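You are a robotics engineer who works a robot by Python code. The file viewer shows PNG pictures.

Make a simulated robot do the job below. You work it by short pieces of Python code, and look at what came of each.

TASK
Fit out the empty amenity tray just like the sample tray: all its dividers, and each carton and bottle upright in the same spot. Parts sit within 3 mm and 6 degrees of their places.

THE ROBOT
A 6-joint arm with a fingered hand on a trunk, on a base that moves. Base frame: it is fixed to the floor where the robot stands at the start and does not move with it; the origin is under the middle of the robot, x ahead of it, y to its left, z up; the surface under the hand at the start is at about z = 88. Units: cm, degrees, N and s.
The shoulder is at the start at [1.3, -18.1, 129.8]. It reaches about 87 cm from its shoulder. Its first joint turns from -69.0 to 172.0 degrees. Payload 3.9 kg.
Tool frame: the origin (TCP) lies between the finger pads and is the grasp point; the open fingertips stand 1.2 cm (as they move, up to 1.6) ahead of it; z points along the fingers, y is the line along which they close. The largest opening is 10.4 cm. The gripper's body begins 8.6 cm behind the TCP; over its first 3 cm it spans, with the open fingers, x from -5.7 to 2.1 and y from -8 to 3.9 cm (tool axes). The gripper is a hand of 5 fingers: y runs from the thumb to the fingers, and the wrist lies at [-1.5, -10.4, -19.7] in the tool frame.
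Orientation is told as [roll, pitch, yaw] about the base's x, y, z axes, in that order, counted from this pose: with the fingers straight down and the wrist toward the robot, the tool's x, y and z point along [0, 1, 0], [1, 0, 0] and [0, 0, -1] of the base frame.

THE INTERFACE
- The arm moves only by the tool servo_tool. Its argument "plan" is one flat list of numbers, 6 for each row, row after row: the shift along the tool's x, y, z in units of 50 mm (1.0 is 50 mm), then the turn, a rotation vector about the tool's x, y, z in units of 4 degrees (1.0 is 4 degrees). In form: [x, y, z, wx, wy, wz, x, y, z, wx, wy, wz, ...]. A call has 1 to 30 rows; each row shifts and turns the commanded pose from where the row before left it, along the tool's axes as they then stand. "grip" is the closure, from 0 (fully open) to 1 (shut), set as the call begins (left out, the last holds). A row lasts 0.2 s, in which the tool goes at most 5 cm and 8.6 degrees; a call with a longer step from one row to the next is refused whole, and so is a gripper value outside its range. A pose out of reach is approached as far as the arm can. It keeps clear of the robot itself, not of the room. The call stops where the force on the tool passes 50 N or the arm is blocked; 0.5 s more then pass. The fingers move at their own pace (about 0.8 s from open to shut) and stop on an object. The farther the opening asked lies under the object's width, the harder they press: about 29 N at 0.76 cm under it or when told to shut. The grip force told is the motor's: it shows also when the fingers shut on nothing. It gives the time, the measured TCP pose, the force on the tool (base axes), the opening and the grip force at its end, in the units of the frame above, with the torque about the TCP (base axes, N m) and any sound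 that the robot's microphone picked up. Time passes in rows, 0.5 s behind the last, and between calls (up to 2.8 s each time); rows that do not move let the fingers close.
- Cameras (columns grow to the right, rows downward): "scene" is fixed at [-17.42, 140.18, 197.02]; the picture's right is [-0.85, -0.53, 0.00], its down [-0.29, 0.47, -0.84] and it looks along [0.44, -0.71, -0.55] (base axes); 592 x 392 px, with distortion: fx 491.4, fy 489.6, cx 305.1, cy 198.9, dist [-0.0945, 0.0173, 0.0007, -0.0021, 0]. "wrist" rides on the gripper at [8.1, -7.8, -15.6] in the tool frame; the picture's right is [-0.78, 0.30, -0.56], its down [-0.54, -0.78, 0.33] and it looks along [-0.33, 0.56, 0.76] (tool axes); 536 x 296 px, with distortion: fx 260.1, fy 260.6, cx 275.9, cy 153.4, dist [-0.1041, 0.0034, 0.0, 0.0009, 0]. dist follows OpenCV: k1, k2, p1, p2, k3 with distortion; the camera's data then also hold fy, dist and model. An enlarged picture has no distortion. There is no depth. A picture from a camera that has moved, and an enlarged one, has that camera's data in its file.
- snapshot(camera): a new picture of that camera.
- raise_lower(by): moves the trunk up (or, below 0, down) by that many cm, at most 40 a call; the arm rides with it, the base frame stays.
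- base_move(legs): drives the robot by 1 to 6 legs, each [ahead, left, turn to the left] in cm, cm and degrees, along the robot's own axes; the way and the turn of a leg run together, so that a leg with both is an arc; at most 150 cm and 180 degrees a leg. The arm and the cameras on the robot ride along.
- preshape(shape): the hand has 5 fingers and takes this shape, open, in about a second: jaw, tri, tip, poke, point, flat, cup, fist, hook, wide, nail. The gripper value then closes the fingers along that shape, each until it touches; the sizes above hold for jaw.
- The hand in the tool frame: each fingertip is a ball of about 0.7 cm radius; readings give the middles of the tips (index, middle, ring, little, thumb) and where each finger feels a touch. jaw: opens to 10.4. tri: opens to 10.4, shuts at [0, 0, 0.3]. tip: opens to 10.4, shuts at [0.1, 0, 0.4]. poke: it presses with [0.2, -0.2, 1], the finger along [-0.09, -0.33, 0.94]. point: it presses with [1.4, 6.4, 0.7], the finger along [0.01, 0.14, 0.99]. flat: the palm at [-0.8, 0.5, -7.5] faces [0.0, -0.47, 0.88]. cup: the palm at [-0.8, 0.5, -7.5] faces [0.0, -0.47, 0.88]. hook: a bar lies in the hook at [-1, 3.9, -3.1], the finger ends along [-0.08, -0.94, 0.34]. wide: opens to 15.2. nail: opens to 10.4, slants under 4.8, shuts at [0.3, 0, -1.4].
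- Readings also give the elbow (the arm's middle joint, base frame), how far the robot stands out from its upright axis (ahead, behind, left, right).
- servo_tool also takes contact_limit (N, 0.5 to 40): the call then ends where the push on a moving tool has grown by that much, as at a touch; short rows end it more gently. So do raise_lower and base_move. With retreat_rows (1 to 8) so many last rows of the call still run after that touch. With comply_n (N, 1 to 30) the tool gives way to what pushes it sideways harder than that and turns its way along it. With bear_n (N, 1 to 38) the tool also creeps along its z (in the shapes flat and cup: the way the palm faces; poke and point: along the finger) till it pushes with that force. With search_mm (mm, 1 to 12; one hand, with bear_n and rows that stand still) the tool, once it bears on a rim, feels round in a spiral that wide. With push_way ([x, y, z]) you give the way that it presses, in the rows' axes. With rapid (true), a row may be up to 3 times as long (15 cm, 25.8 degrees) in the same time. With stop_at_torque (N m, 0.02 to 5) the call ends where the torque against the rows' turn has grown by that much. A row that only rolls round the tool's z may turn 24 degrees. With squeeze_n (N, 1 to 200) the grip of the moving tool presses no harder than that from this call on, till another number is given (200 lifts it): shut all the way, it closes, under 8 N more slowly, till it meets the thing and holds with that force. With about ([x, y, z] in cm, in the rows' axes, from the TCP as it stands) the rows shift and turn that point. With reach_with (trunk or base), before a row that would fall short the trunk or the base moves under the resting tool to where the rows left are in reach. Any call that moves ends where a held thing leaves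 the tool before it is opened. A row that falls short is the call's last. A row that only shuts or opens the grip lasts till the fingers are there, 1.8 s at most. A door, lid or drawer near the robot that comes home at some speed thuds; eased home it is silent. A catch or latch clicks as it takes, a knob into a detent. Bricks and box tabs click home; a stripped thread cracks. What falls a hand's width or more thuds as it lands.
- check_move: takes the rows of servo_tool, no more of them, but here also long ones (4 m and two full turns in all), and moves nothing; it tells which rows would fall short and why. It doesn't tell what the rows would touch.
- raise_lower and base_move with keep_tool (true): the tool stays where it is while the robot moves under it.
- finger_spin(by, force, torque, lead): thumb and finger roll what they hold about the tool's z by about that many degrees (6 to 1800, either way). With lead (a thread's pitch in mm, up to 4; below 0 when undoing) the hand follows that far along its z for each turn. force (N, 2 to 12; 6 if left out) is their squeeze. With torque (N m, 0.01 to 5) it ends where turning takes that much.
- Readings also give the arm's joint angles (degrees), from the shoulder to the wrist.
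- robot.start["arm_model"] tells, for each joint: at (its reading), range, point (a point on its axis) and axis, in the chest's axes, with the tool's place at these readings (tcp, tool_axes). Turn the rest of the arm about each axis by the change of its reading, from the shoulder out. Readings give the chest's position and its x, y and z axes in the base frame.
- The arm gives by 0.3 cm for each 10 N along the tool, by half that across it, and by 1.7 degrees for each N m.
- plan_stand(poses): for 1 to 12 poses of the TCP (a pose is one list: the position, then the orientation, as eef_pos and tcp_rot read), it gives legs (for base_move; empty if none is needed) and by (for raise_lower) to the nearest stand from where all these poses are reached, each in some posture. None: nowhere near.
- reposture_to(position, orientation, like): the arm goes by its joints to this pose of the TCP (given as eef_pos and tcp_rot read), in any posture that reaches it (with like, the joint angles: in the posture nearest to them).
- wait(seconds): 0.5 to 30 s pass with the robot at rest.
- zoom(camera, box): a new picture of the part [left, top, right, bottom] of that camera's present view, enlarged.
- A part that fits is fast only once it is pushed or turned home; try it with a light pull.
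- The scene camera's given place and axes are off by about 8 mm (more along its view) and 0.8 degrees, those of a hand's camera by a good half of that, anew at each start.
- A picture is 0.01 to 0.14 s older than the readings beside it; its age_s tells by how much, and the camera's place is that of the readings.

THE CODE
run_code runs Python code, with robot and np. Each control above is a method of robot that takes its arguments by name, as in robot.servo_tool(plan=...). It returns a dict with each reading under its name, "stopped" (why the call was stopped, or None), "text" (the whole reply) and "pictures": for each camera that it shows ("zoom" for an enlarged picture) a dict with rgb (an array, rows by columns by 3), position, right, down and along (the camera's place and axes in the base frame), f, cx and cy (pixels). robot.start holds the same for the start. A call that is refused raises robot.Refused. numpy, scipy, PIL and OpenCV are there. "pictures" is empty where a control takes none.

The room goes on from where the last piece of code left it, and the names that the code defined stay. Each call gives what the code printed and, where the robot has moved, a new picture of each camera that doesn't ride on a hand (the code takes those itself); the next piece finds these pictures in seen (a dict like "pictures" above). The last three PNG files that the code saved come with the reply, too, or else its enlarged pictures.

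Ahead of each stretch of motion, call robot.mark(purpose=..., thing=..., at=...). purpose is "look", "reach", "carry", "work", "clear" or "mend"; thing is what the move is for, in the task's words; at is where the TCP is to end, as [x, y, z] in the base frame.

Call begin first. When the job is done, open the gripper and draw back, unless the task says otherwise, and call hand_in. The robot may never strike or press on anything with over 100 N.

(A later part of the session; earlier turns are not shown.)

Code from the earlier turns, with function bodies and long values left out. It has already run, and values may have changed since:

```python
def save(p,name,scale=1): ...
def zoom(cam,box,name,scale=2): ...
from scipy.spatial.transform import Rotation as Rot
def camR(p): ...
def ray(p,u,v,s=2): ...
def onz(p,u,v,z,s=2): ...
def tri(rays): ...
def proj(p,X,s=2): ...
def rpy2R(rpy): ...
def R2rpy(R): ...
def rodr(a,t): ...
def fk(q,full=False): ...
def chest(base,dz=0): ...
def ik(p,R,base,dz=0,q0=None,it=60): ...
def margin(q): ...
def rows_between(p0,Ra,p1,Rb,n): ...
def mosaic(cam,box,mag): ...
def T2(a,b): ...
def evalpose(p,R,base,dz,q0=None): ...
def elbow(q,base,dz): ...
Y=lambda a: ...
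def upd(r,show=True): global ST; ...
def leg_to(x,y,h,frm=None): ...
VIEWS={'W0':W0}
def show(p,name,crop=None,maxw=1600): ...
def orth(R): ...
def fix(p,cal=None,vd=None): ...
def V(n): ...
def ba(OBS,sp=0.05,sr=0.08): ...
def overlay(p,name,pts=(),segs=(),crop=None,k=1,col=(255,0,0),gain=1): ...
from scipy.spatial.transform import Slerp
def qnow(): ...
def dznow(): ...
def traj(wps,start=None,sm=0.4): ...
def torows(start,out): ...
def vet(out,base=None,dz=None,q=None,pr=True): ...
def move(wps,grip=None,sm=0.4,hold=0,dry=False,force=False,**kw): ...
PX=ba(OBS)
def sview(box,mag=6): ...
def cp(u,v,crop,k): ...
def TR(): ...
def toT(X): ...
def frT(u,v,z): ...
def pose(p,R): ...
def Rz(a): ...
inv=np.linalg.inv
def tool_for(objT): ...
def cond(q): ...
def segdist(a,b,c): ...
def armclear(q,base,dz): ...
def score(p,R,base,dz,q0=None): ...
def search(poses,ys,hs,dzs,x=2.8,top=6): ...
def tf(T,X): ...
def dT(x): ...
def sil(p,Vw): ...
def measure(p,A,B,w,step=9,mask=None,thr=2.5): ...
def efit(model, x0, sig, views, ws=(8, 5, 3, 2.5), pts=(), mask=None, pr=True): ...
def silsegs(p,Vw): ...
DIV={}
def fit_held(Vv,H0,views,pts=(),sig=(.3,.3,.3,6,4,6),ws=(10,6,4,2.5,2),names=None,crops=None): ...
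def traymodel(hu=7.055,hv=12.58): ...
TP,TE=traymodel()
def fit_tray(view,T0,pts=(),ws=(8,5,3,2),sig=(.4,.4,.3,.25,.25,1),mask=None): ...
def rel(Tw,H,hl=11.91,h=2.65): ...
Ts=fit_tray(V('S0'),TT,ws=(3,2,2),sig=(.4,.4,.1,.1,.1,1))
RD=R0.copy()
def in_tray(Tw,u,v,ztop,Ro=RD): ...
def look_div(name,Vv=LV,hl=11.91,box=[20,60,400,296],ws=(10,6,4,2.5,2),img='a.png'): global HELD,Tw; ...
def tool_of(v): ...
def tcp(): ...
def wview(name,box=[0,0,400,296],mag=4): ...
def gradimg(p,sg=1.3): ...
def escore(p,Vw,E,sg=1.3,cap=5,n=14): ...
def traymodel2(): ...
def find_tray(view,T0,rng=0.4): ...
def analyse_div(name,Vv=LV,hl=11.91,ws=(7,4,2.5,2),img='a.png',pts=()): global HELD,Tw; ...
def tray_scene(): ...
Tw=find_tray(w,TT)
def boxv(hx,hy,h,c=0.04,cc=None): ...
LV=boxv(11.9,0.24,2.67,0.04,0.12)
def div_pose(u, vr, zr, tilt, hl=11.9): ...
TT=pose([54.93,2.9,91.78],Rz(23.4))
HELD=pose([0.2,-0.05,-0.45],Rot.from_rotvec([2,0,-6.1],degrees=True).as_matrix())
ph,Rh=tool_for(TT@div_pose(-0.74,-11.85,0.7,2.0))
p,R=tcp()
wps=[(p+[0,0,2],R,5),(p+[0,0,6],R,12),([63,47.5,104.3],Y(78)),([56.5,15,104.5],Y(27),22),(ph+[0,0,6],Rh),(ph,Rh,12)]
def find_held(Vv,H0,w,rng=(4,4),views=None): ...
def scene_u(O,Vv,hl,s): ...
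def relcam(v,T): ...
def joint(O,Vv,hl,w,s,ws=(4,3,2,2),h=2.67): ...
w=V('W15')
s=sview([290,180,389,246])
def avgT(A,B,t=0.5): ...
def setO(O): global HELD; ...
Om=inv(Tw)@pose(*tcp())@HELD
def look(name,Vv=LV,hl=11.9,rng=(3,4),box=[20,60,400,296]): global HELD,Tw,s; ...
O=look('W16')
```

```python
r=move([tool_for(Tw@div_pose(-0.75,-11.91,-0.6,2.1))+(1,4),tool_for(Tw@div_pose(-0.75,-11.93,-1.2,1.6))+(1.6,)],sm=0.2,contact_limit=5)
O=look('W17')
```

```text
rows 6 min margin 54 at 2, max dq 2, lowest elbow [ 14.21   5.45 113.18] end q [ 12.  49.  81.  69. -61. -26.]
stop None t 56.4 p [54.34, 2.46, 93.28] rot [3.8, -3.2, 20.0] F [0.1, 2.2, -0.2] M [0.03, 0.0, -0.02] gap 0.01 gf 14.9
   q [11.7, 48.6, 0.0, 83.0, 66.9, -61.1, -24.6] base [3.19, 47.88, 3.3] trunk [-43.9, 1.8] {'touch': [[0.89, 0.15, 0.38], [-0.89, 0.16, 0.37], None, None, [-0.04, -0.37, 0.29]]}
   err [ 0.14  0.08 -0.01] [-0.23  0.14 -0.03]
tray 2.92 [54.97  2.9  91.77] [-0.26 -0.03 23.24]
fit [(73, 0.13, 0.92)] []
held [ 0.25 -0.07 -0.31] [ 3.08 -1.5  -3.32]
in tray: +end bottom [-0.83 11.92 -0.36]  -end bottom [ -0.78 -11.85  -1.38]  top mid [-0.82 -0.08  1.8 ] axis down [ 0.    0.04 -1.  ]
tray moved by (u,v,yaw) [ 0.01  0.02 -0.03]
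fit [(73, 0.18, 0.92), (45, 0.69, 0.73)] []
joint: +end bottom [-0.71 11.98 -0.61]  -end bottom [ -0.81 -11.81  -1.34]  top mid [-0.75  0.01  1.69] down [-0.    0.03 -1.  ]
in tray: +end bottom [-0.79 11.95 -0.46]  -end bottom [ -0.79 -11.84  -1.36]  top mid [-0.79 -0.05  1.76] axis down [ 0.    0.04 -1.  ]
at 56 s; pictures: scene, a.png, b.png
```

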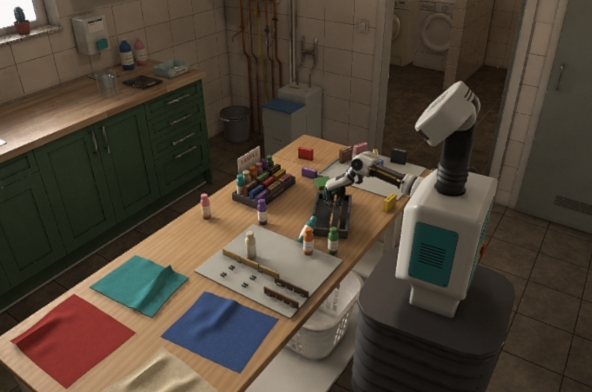

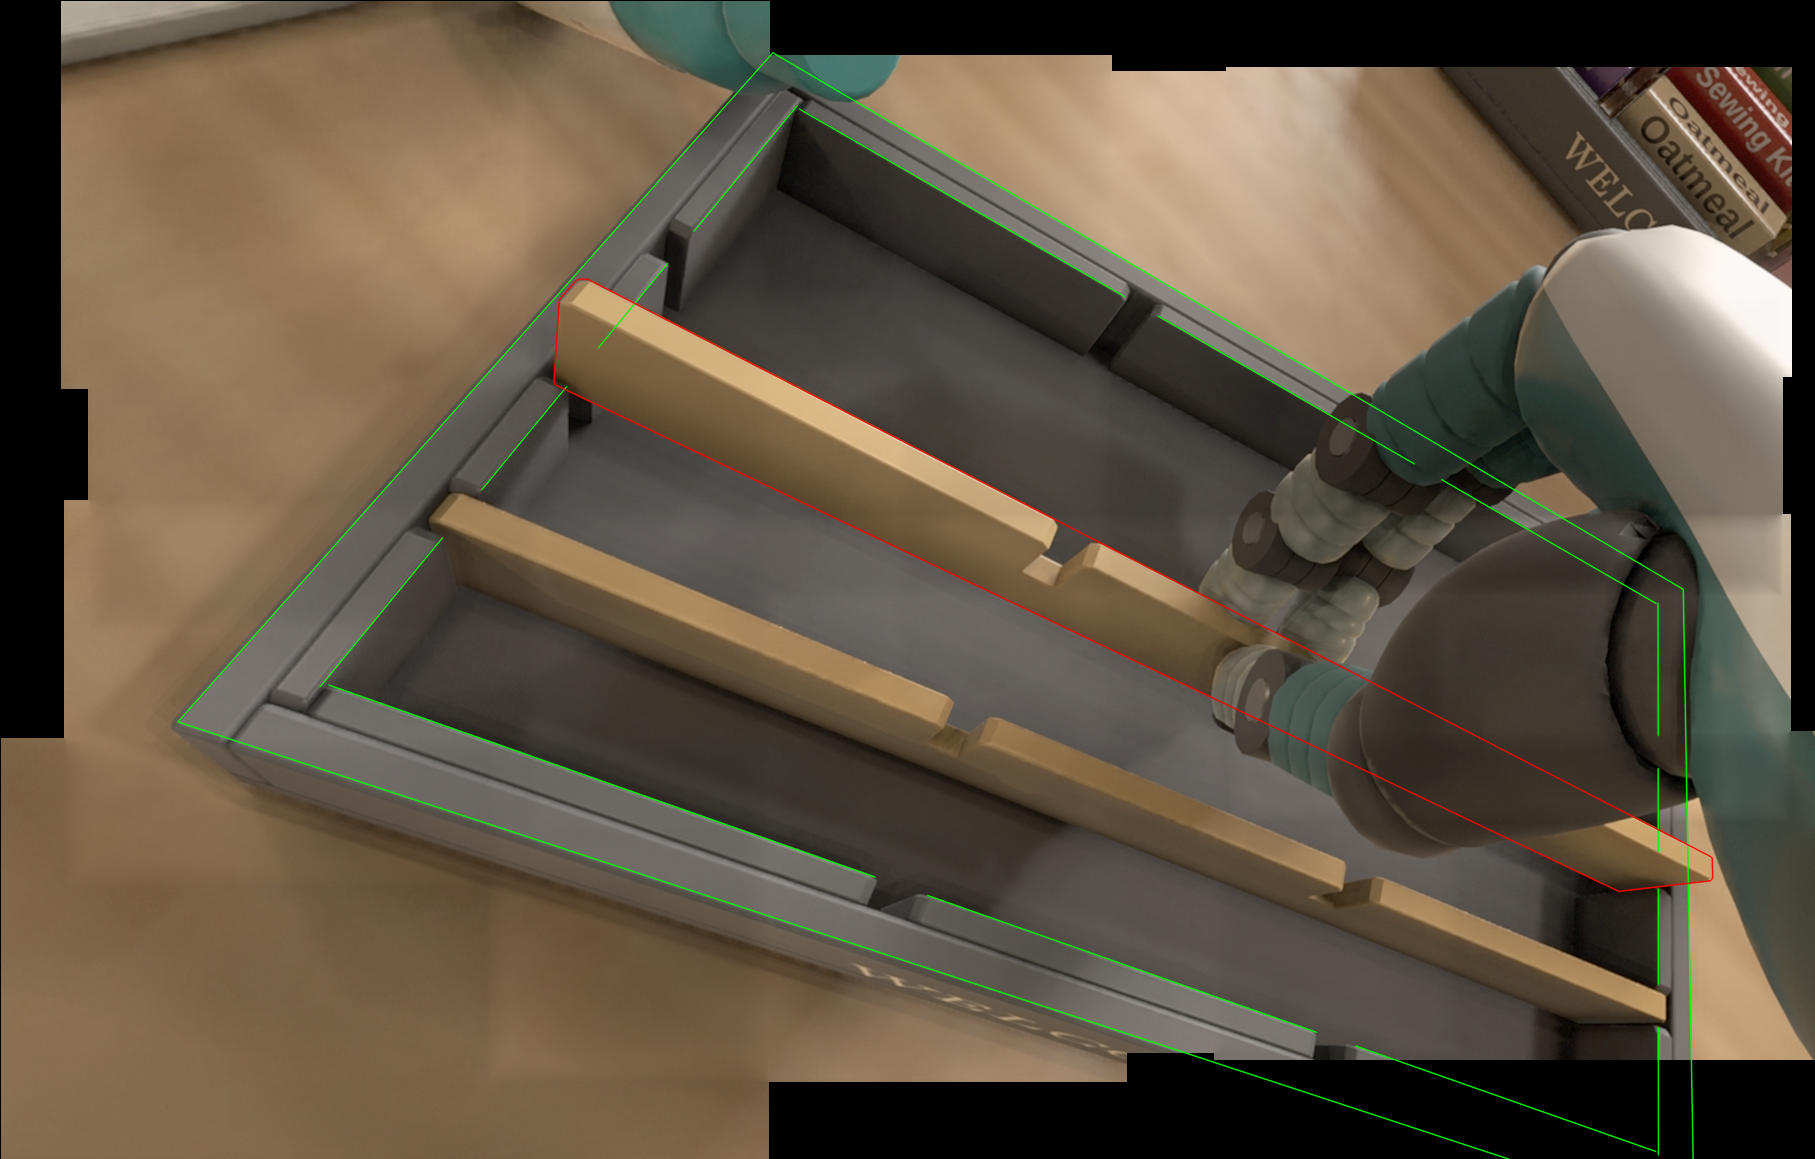

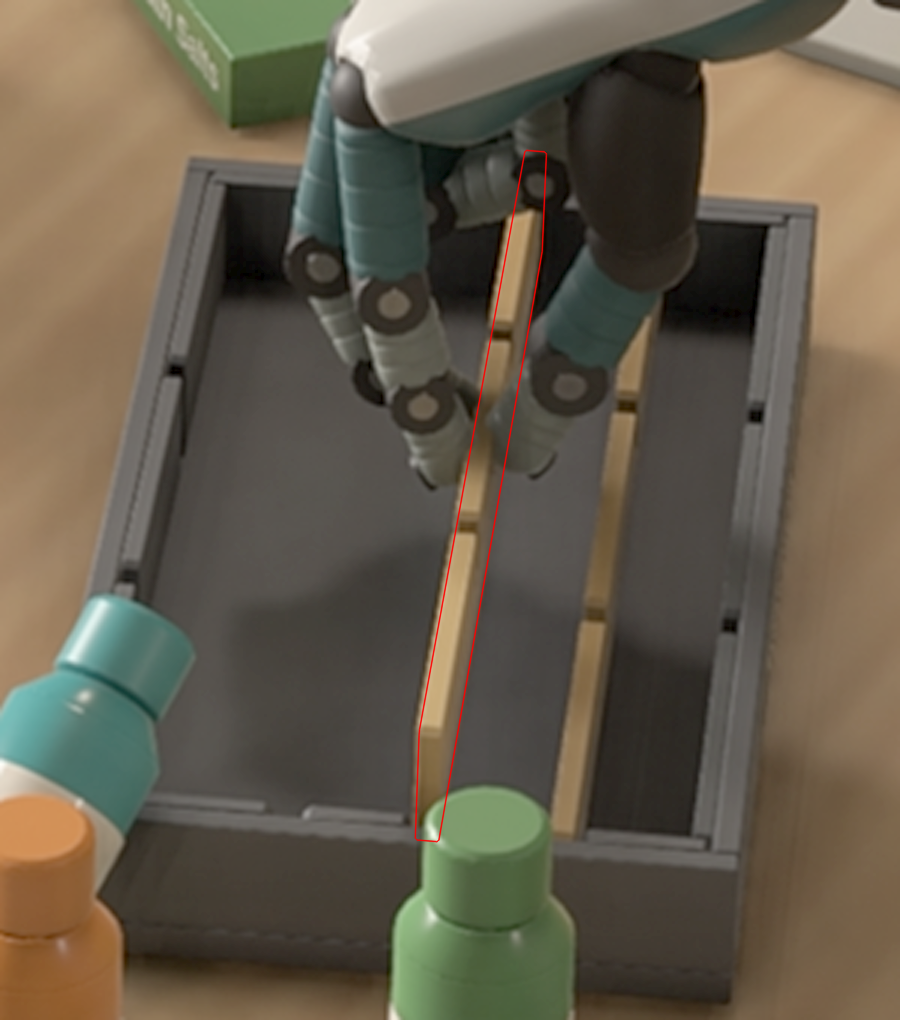

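```python
robot.mark(purpose='work',thing='long divider',at=[54.35,2.45,91.4])
r=move([tool_for(Tw@div_pose(-0.75,-11.86,-2.0,0.3))+(2,4),tool_for(Tw@div_pose(-0.75,-11.86,-2.85,0))+(1.6,)],sm=0.2,contact_limit=6)
O=look('W18')
```

```text
rows 7 min margin 54 at 0, max dq 2, lowest elbow [ 14.34   6.52 112.01] end q [ 12.  46.  80.  65. -59. -28.]
stop None t 58.0 p [54.29, 2.55, 91.6] rot [1.9, -3.5, 20.3] F [-0.6, 0.7, 3.9] M [-0.01, 0.03, -0.02] gap 0.01 gf 14.8
   q [10.7, 46.8, 0.0, 82.3, 64.5, -58.9, -26.3] base [3.19, 47.88, 3.3] trunk [-43.9, 1.8] {'touch': [[0.92, -0.05, 0.3], [-0.9, 0.1, 0.29], None, None, [0.03, -0.43, 0.25]]}
   err [-0.12  0.15  0.29] [ 0.34 -0.14  0.3 ]
tray 2.89 [54.83  3.03 91.73] [-0.02 -0.07 23.41]
fit [(73, 0.12, 0.89)] []
held [ 0.12 -0.01 -0.23] [ 3.43 -2.07 -3.13]
in tray: +end bottom [-0.75 11.75 -2.68]  -end bottom [ -0.72 -12.05  -2.58]  top mid [-0.74 -0.14  0.04] axis down [ 0. -0. -1.]
tray moved by (u,v,yaw) [ 0.01  0.03 -0.01]
fit [(71, 0.17, 0.9), (39, 0.37, 0.92)] []
joint: +end bottom [-0.7  11.77 -2.79]  -end bottom [ -0.73 -12.03  -2.59]  top mid [-0.7  -0.11 -0.02] down [-0.   -0.01 -1.  ]
in tray: +end bottom [-0.73 11.76 -2.73]  -end bottom [ -0.73 -12.04  -2.59]  top mid [-0.72 -0.13  0.01] axis down [-0.   -0.01 -1.  ]
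at 58 s; pictures: scene, a.png, b.png
```

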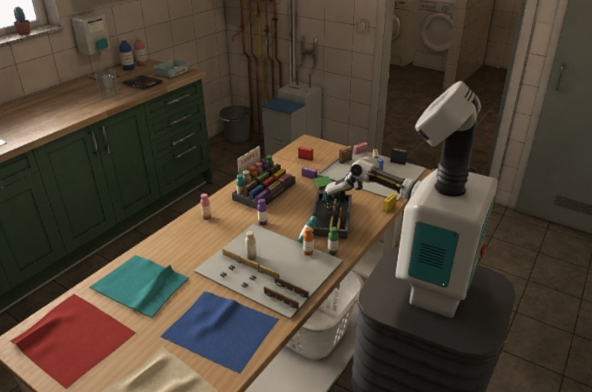

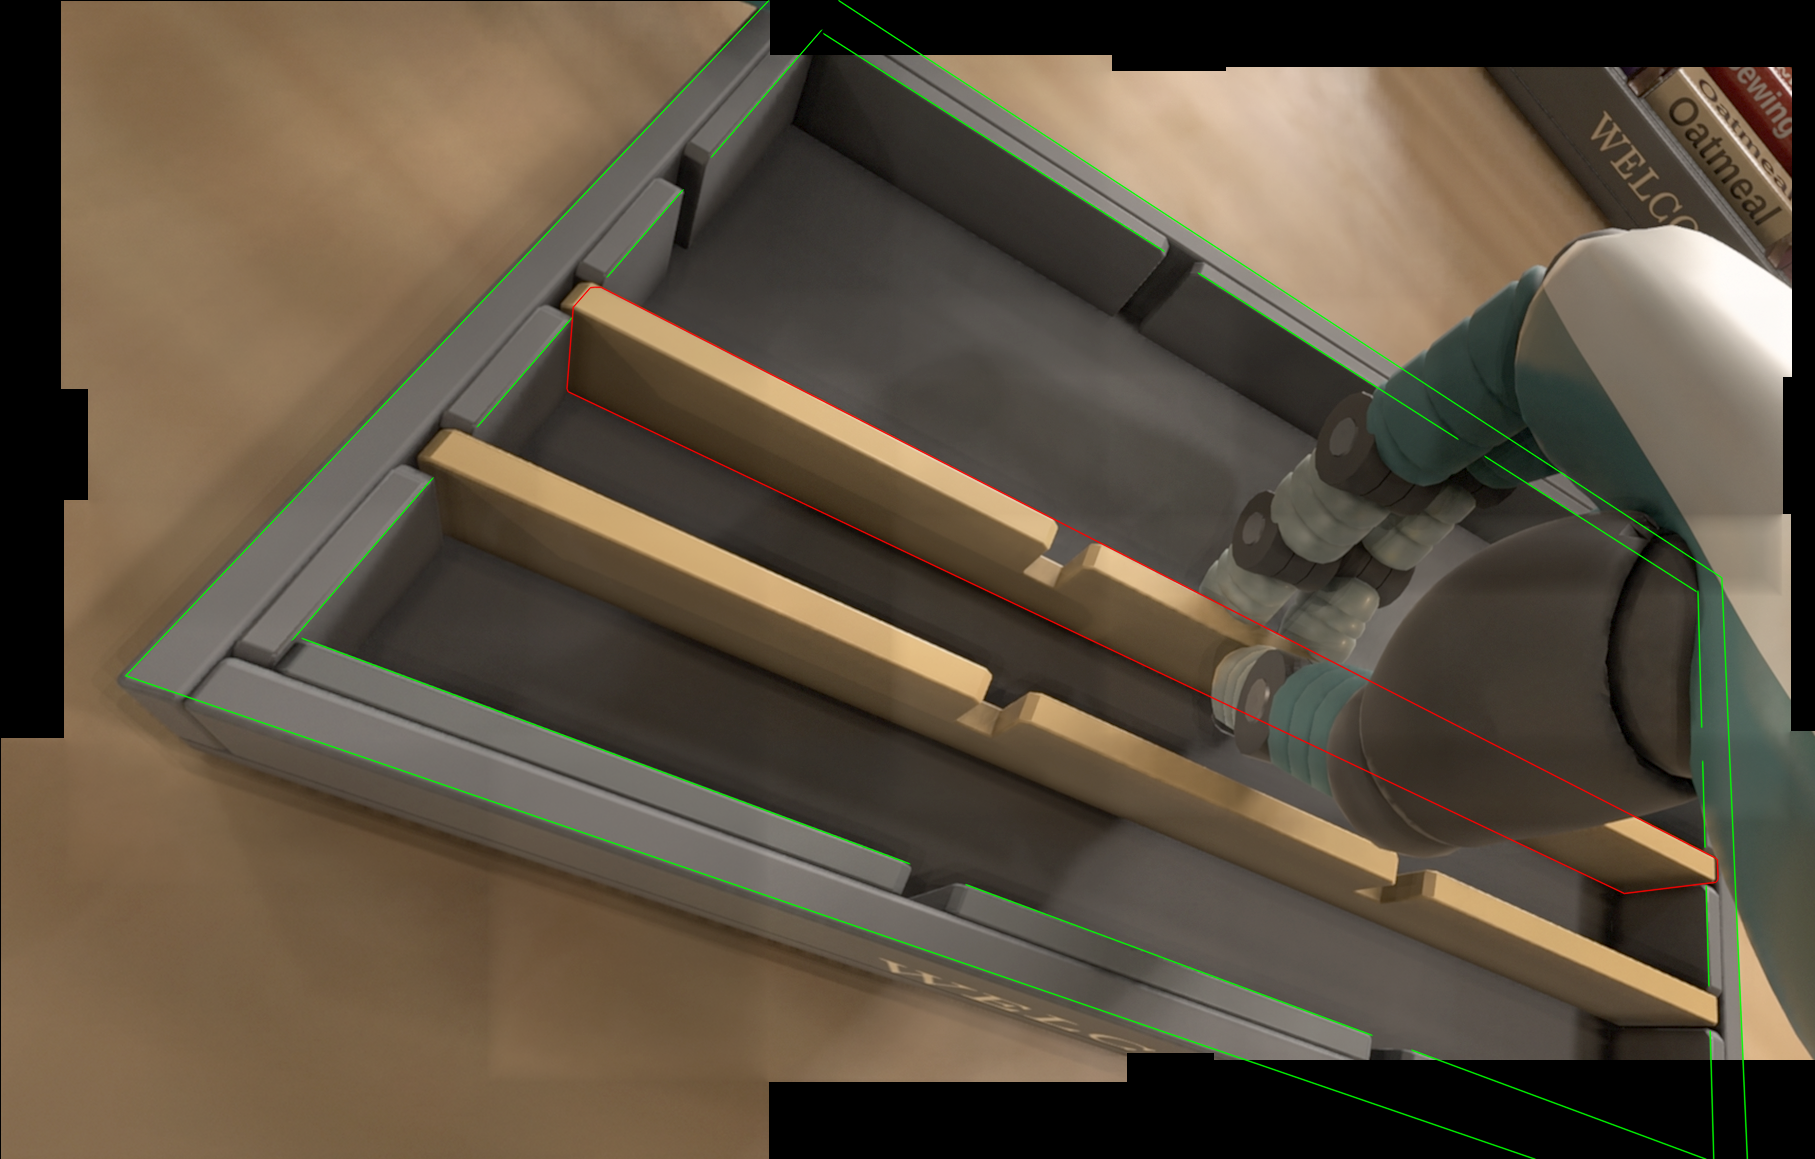

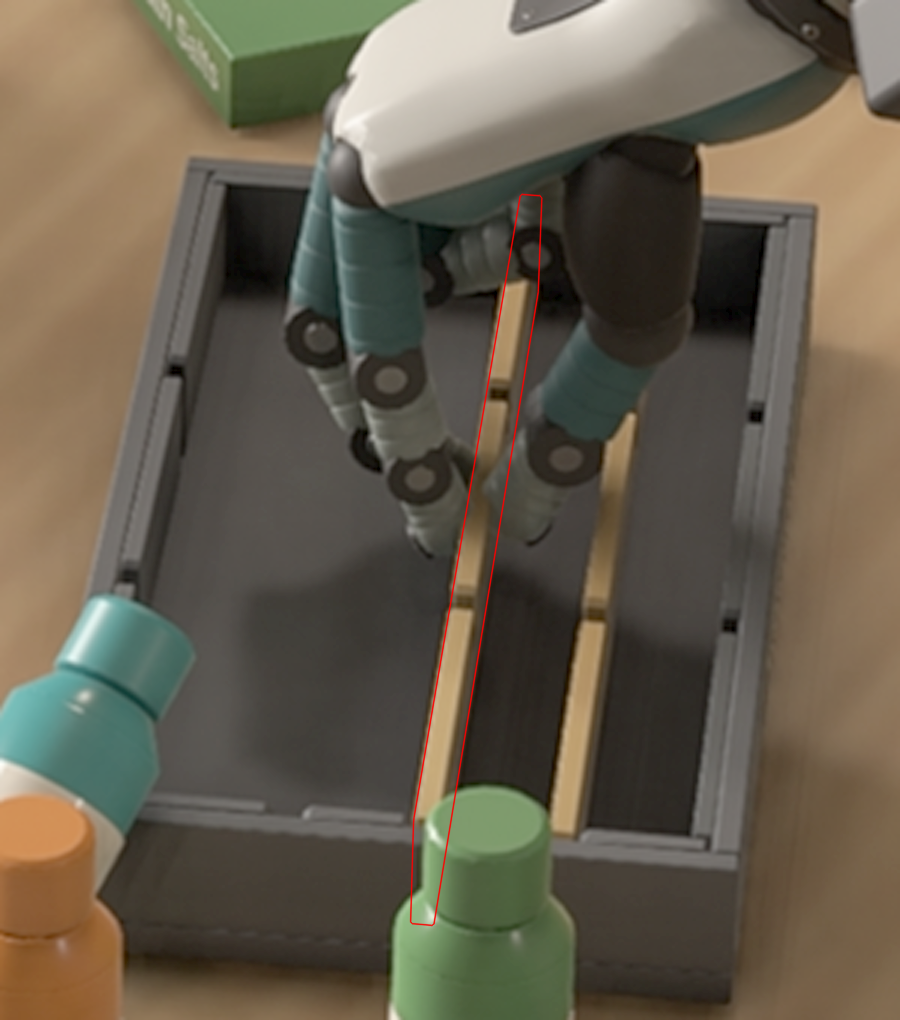

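```python
robot.mark(purpose='clear',thing='long divider',at=[54.3,2.5,96])
p,R=tcp()
r=upd(robot.servo_tool(plan=[0]*6,grip=0.89)); print(r['fingertips'])
g=np.array([61.6,43.27,91.35])
robot.mark(purpose='reach',thing='long divider',at=[float(x) for x in g])
wps=[(p+[0,0,2.5],R,7),([54.5,6,103],Y(22)),([56,25,103.5],Y(45),22),([60.5,42.5,103],Y(79),22),(g+[0,0,3.5],Y(84),12)]
r=move(wps); print(r['fingertips'])
s=sview([205,205,304,271]); overlay(s,'b.png',k=2,gain=1.3)
print(inv(pose(*tcp()))@np.r_[PX['cream'],1])
```

```text
stop None t 60.2 p [54.29, 2.53, 91.62] rot [2.0, -3.4, 20.2] F [0.1, -0.2, 0.2] M [0.01, 0.01, 0.02] gap 1.16 gf 0.0
   q [10.7, 46.9, 0.0, 82.5, 64.5, -59.1, -26.2] base [3.19, 47.88, 3.3] trunk [-43.9, 1.8] {}
[[0.92, 1.27, 0.4], [-0.84, 1.25, 0.26], [-2.57, -0.75, -5.77], [-3.7, -0.76, -6.39], [0.0, -1.31, 0.31]]
rows 19 min margin 8 at 13, max dq 8, lowest elbow [ 22.8   19.05 107.62] end q [ 45.  -5.  61.  33. -96. -71.]
stop None t 64.5 p [61.52, 43.17, 94.15] rot [0.0, 0.2, 84.0] F [1.0, 0.5, -0.3] M [0.06, -0.01, -0.03] gap 1.19 gf 0.1
   q [44.7, -5.5, 0.0, 61.0, 31.9, -95.4, -71.1] base [3.19, 47.88, 3.3] trunk [-43.9, 1.8] {}
   err [-0.08 -0.1  -0.7 ] [-0.2   0.02 -0.  ]
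[[0.92, 1.27, 0.4], [-0.89, 1.38, 0.28], [-2.51, -0.78, -5.46], [-3.61, -0.69, -6.14], [0.0, -1.31, 0.31]]
[-5.17 -3.79 -5.17  1.  ]
at 65 s; pictures: scene, b.png
```

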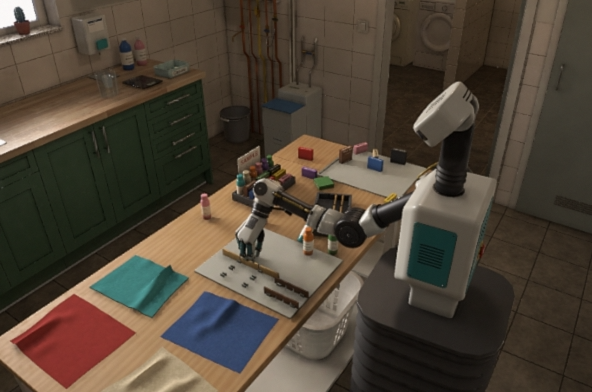

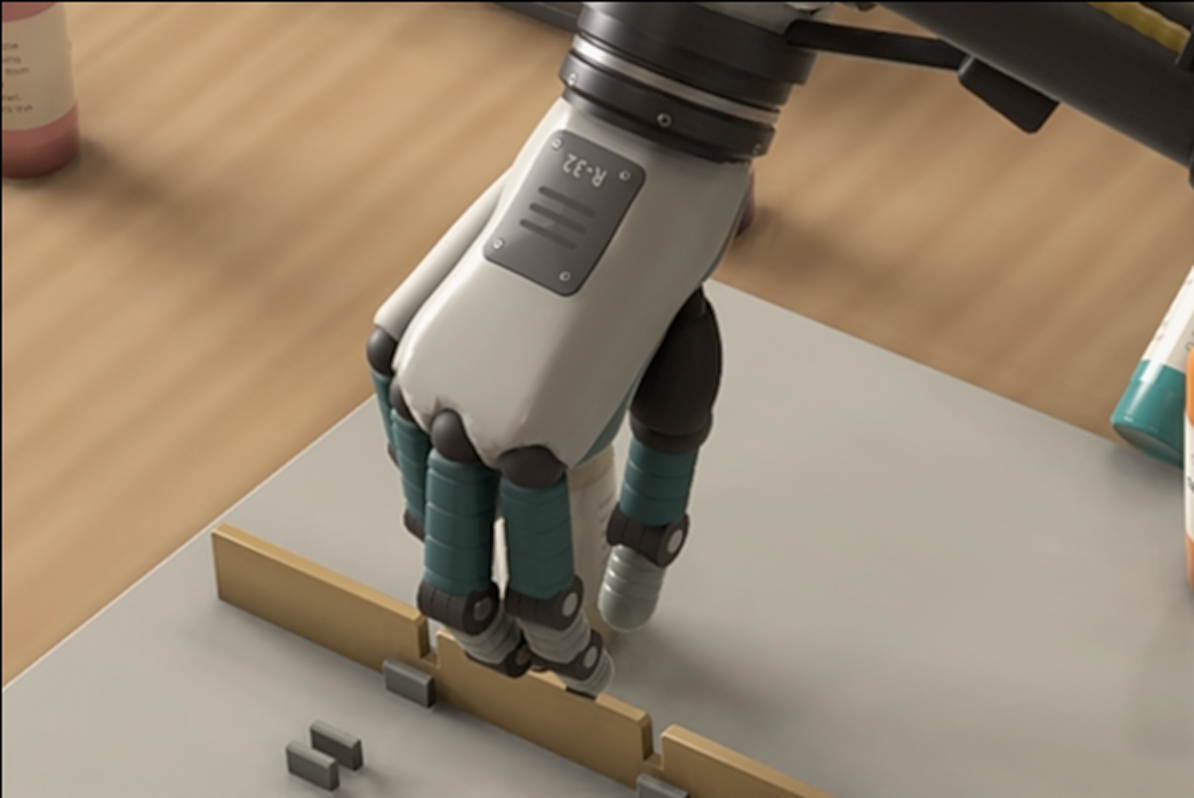

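```python
r=move([(g,Y(84),2.4)],grip=0.83,sm=0.2,contact_limit=3)
if not r['stopped']:
    r=upd(robot.servo_tool(plan=[0]*6,grip=1.0,squeeze_n=15)); print(r['fingertips'])
    print(inv(pose(*tcp()))@DIV['L1'])
wview('W19',[20,90,400,296]); show(VIEWS['W19'],'a.png',maxw=2000)
```

```text
rows 7 min margin 18 at 0, max dq 1, lowest elbow [ 30.6   34.27 112.45] end q [ 45.  -5.  55.  33. -90. -75.]
stop None t 66.3 p [61.81, 43.25, 91.39] rot [0.0, 0.2, 84.0] F [-0.2, 0.0, 0.4] M [0.0, -0.02, 0.0] gap 1.75 gf 0.0
   q [45.3, -5.3, 0.0, 54.7, 31.9, -90.6, -74.1] base [3.19, 47.88, 3.3] trunk [-43.9, 1.8] {}
   err [ 0.21 -0.02  0.04] [-0.2   0.02 -0.  ]
stop None t 67.7 p [61.81, 43.26, 91.43] rot [-0.1, 0.2, 84.0] F [0.6, -0.2, 0.9] M [0.05, 0.02, -0.04] gap 0.01 gf 14.9
   q [45.3, -5.3, 0.0, 54.9, 31.9, -90.7, -74.1] base [3.19, 47.88, 3.3] trunk [-43.9, 1.8] {'touch': [[0.88, 0.11, 0.42], [-0.86, 0.25, 0.29], None, None, [-0.04, -0.27, 0.27]]}
[[1.04, 0.46, 0.54], [-0.89, 0.66, 0.47], [-2.44, -0.72, -5.86], [-3.63, -0.82, -6.41], [-0.06, -0.77, 0.25]]
[[ 1.    0.08 -0.   -1.81]
 [-0.08  1.    0.01  0.09]
 [ 0.   -0.01  1.   -0.21]
 [ 0.    0.    0.    1.  ]]
at 68 s; pictures: scene, a.png
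```

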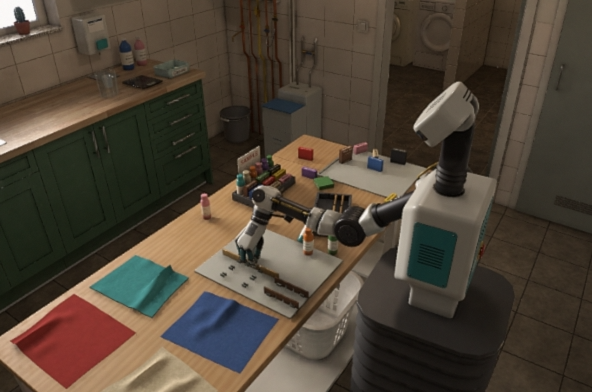

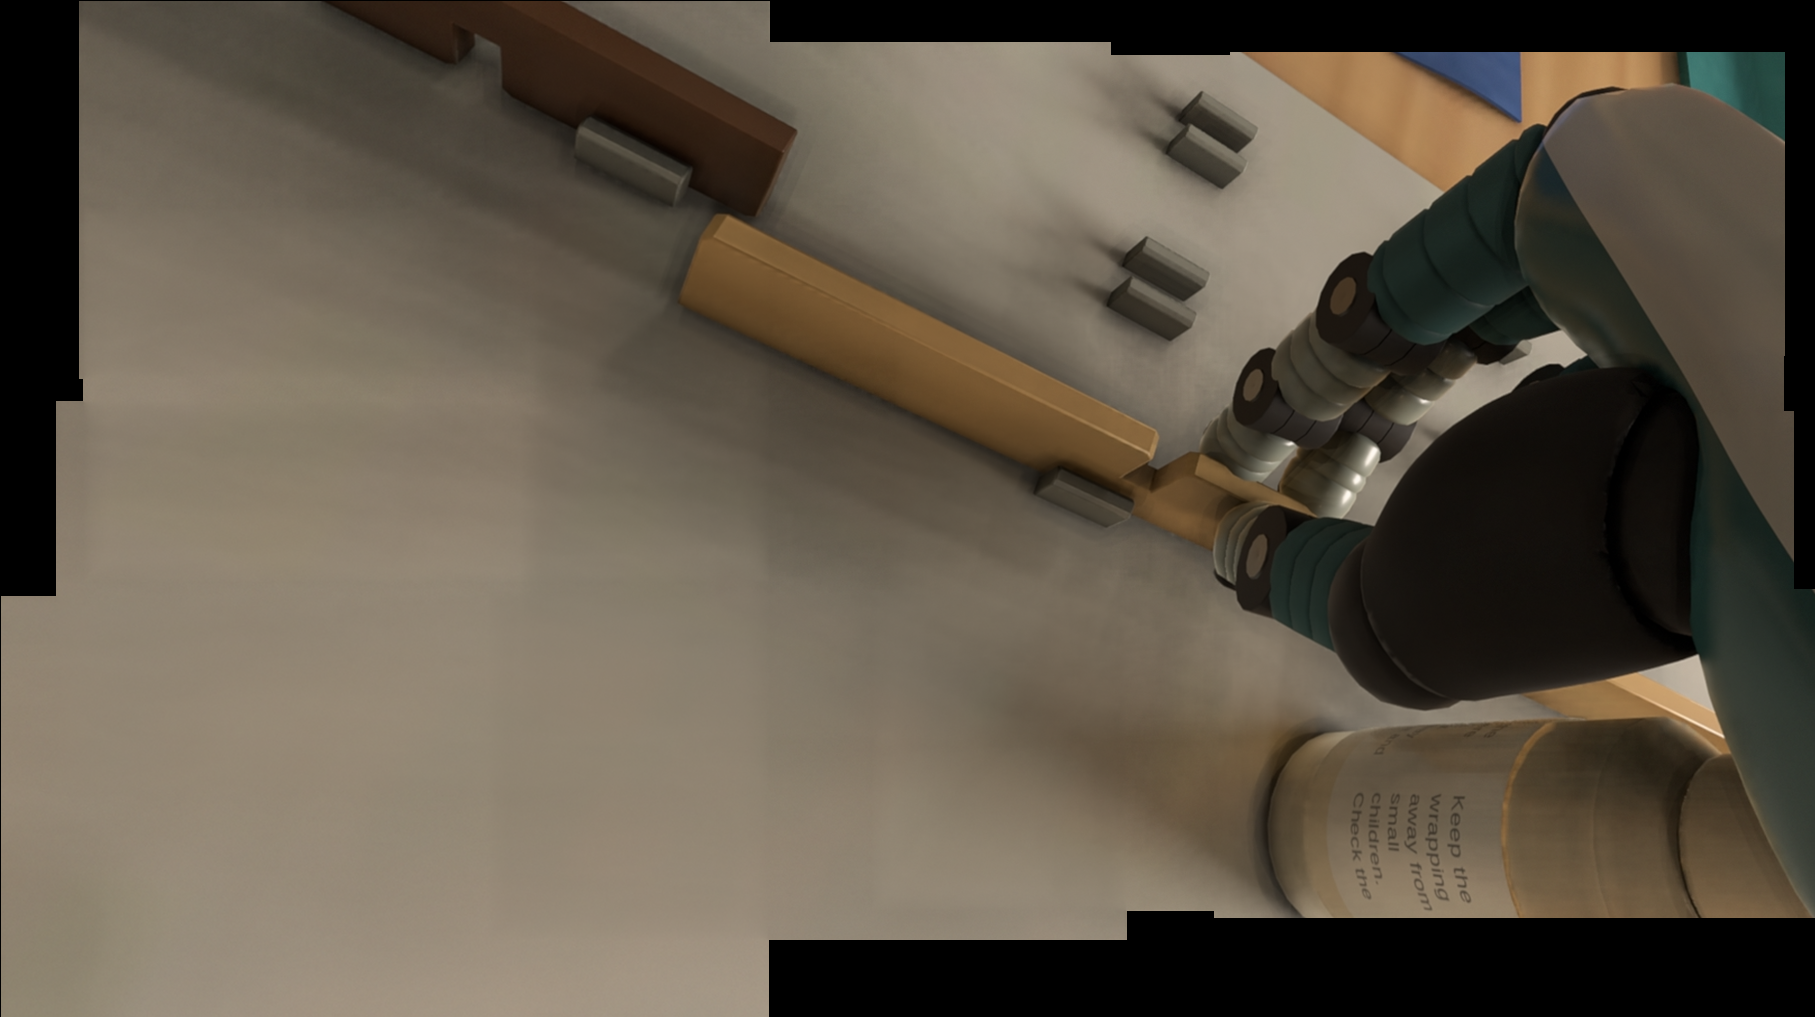

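```python
HELD=pose([-1.75,0.08,-0.25],Rot.from_rotvec([2.5,0,-5],degrees=True).as_matrix())
TT=pose([54.9,2.94,91.76],Rz(23.4))
ph,Rh=tool_for(TT@div_pose(2.06,-11.85,1.0,2.0)); print(ph,R2rpy(Rh))
robot.mark(purpose='carry',thing='long divider',at=[float(x) for x in ph-[0,0,4]])
p,R=tcp()
wps=[(p+[0,0,2],R,5),(p+[0,0.5,6],R,12),([61.3,44.3,104.6],Y(81)),([57.5,17,105],Y(27),22),(ph+[0,0,6.5],Rh),(ph,Rh,12)]
r=move(wps)
O=look('W20',rng=(4,6))
```

```text
[56.19  5.36 95.65] [ 2.1  -2.32 18.31]
rows 21 min margin 8 at 7, max dq 7, lowest elbow [ 24.65  19.5  108.75] end q [ 15.  45.  87.  58. -66. -18.]
stop None t 72.4 p [56.1, 5.47, 95.38] rot [2.1, -2.1, 18.3] F [0.0, -0.1, 0.0] M [0.0, -0.02, -0.01] gap 0.01 gf 14.5
   q [14.4, 44.3, 0.0, 88.4, 56.7, -66.1, -16.8] base [3.19, 47.88, 3.3] trunk [-43.9, 1.8] {'touch': [[0.84, 0.09, 0.44], [-0.78, 0.33, 0.31], None, None, [0.01, -0.32, 0.24]]}
   err [-0.09  0.11 -0.27] [-0.07  0.21 -0.01]
tray 2.1 [54.93  2.91 91.82] [-0.01  0.03 23.39]
fit [(66, 0.14, 0.94)] []
held [-1.72  0.19 -0.25] [ 3.15 -0.46 -6.6 ]
in tray: +end bottom [ 1.72 12.    1.54]  -end bottom [  2.41 -11.79   0.88]  top mid [2.1  0.03 3.88] axis down [-0.01  0.03 -1.  ]
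tray moved by (u,v,yaw) [ 0.01  0.02 -0.12]
fit [(63, 0.16, 0.9), (42, 0.47, 0.9)] []
joint: +end bottom [ 1.84 12.01  1.24]  -end bottom [  2.4  -11.78   0.89]  top mid [2.19 0.08 3.73] down [-0.02  0.01 -1.  ]
in tray: +end bottom [ 1.77 12.    1.42]  -end bottom [  2.41 -11.78   0.89]  top mid [2.13 0.05 3.82] axis down [-0.02  0.02 -1.  ]
at 72 s; pictures: scene, a.png, b.png
```

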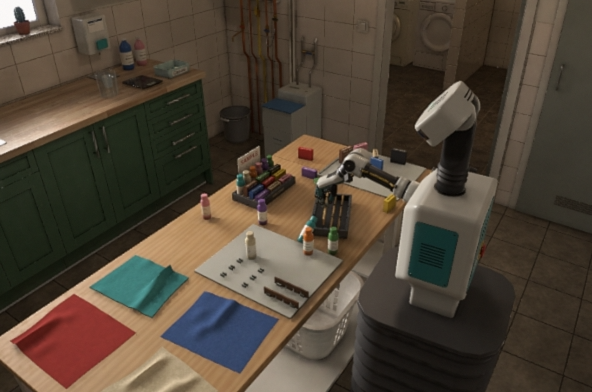

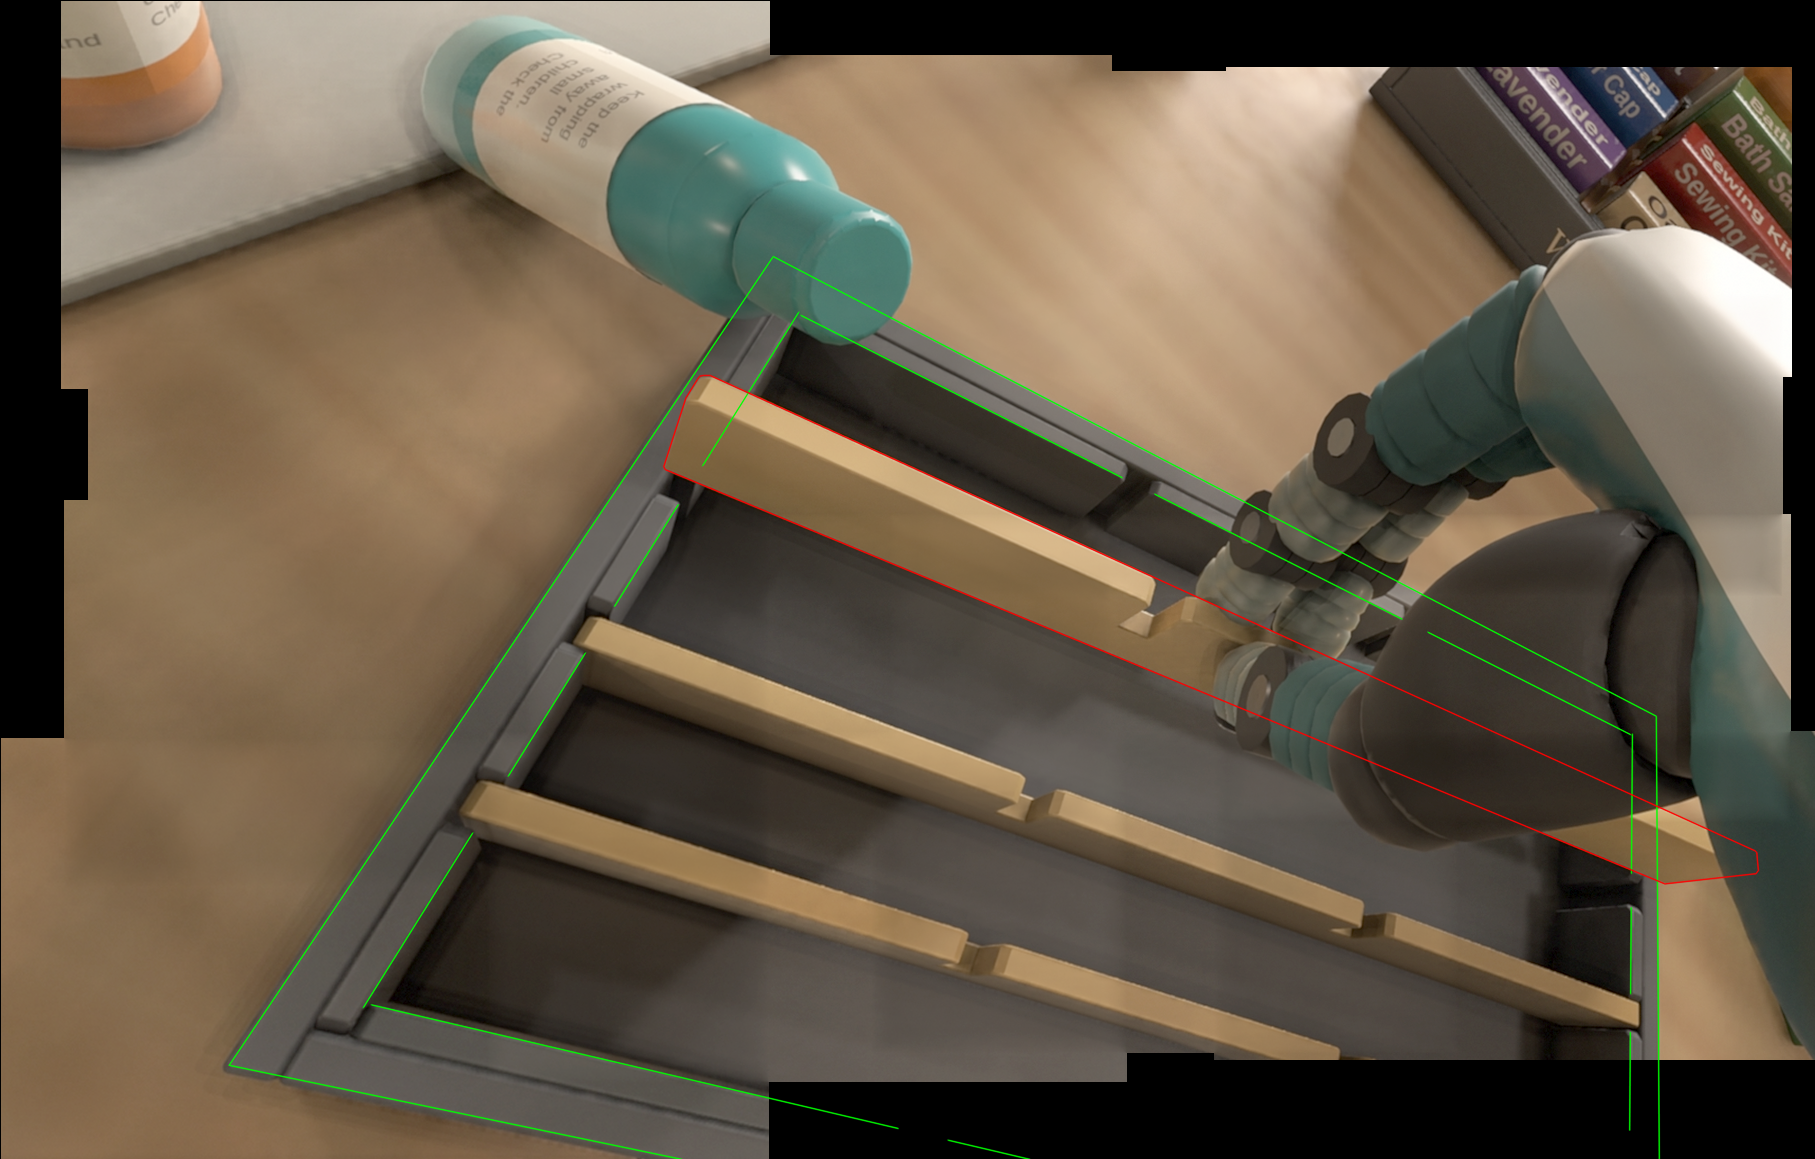

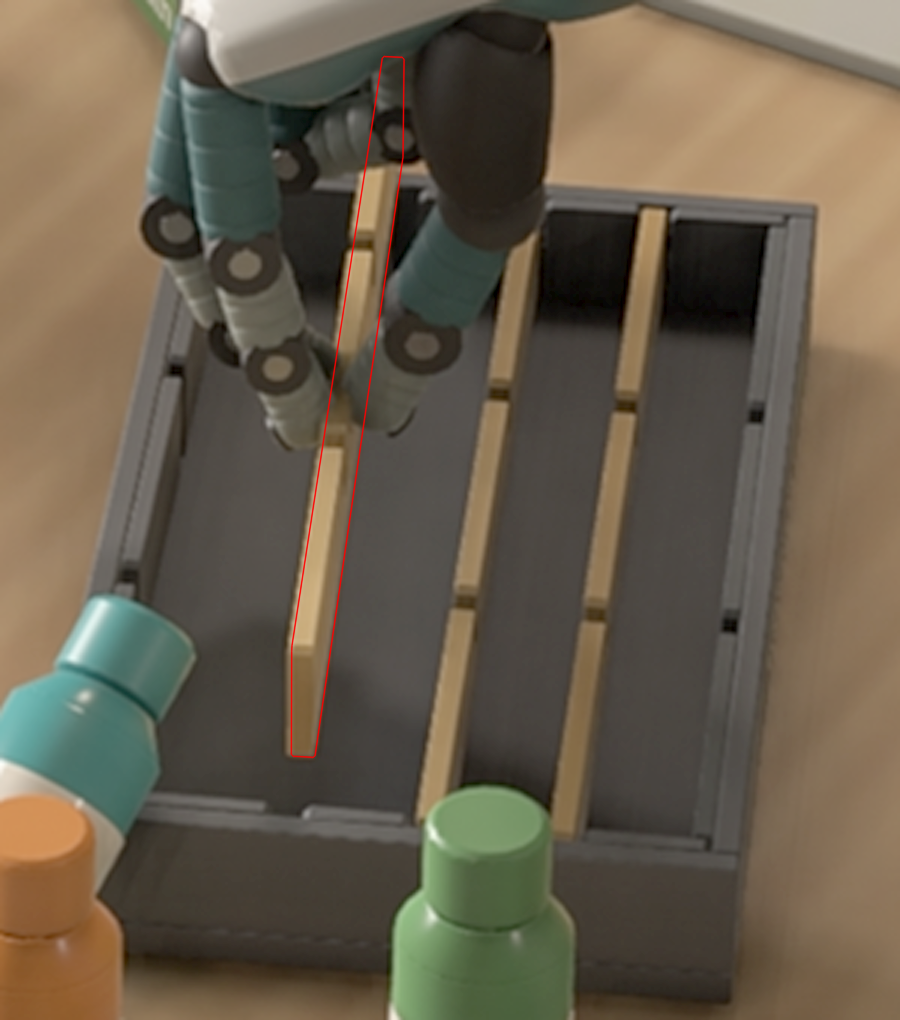

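```python
r=move([tool_for(Tw@div_pose(2.06,-11.86,0.4,2.2))+(2,8),tool_for(Tw@div_pose(2.06,-11.86,-0.5,2.2))+(1.8,)],sm=0.2,contact_limit=5)
O=look('W21')
```

```text
rows 5 min margin 50 at 0, max dq 2, lowest elbow [ 15.44   7.5  111.46] end q [ 14.  44.  85.  58. -63. -18.]
stop None t 73.8 p [56.2, 5.39, 94.3] rot [3.1, -3.2, 16.7] F [-0.5, 0.5, -1.0] M [0.0, 0.0, 0.03] gap 0.01 gf 14.9
   q [13.2, 43.9, 0.0, 87.7, 56.8, -63.3, -15.9] base [3.19, 47.88, 3.3] trunk [-43.9, 1.8] {'touch': [[0.92, 0.1, 0.39], [-0.89, 0.21, 0.3], None, None, [-0.03, -0.3, 0.29]]}
   err [ 0.05  0.15 -0.03] [ 0.   -0.15 -0.08]
tray 2.11 [54.85  2.94 91.68] [ 0.03  0.05 23.19]
fit [(59, 0.13, 0.95)] []
held [-1.71  0.18 -0.29] [ 3.22 -2.22 -5.42]
in tray: +end bottom [ 2.25 11.99  0.33]  -end bottom [  1.82 -11.8    0.03]  top mid [2.03 0.06 2.85] axis down [ 0.    0.01 -1.  ]
tray moved by (u,v,yaw) [ 0.01  0.03 -0.04]
fit [(63, 0.17, 0.95), (45, 0.38, 0.91)] []
joint: +end bottom [ 2.36 12.01  0.09]  -end bottom [  1.81 -11.78   0.03]  top mid [2.11 0.11 2.73] down [-0.01  0.   -1.  ]
in tray: +end bottom [ 2.29 12.    0.23]  -end bottom [  1.82 -11.79   0.03]  top mid [2.06 0.08 2.8 ] axis down [-0.    0.01 -1.  ]
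at 74 s; pictures: scene, a.png, b.png
```

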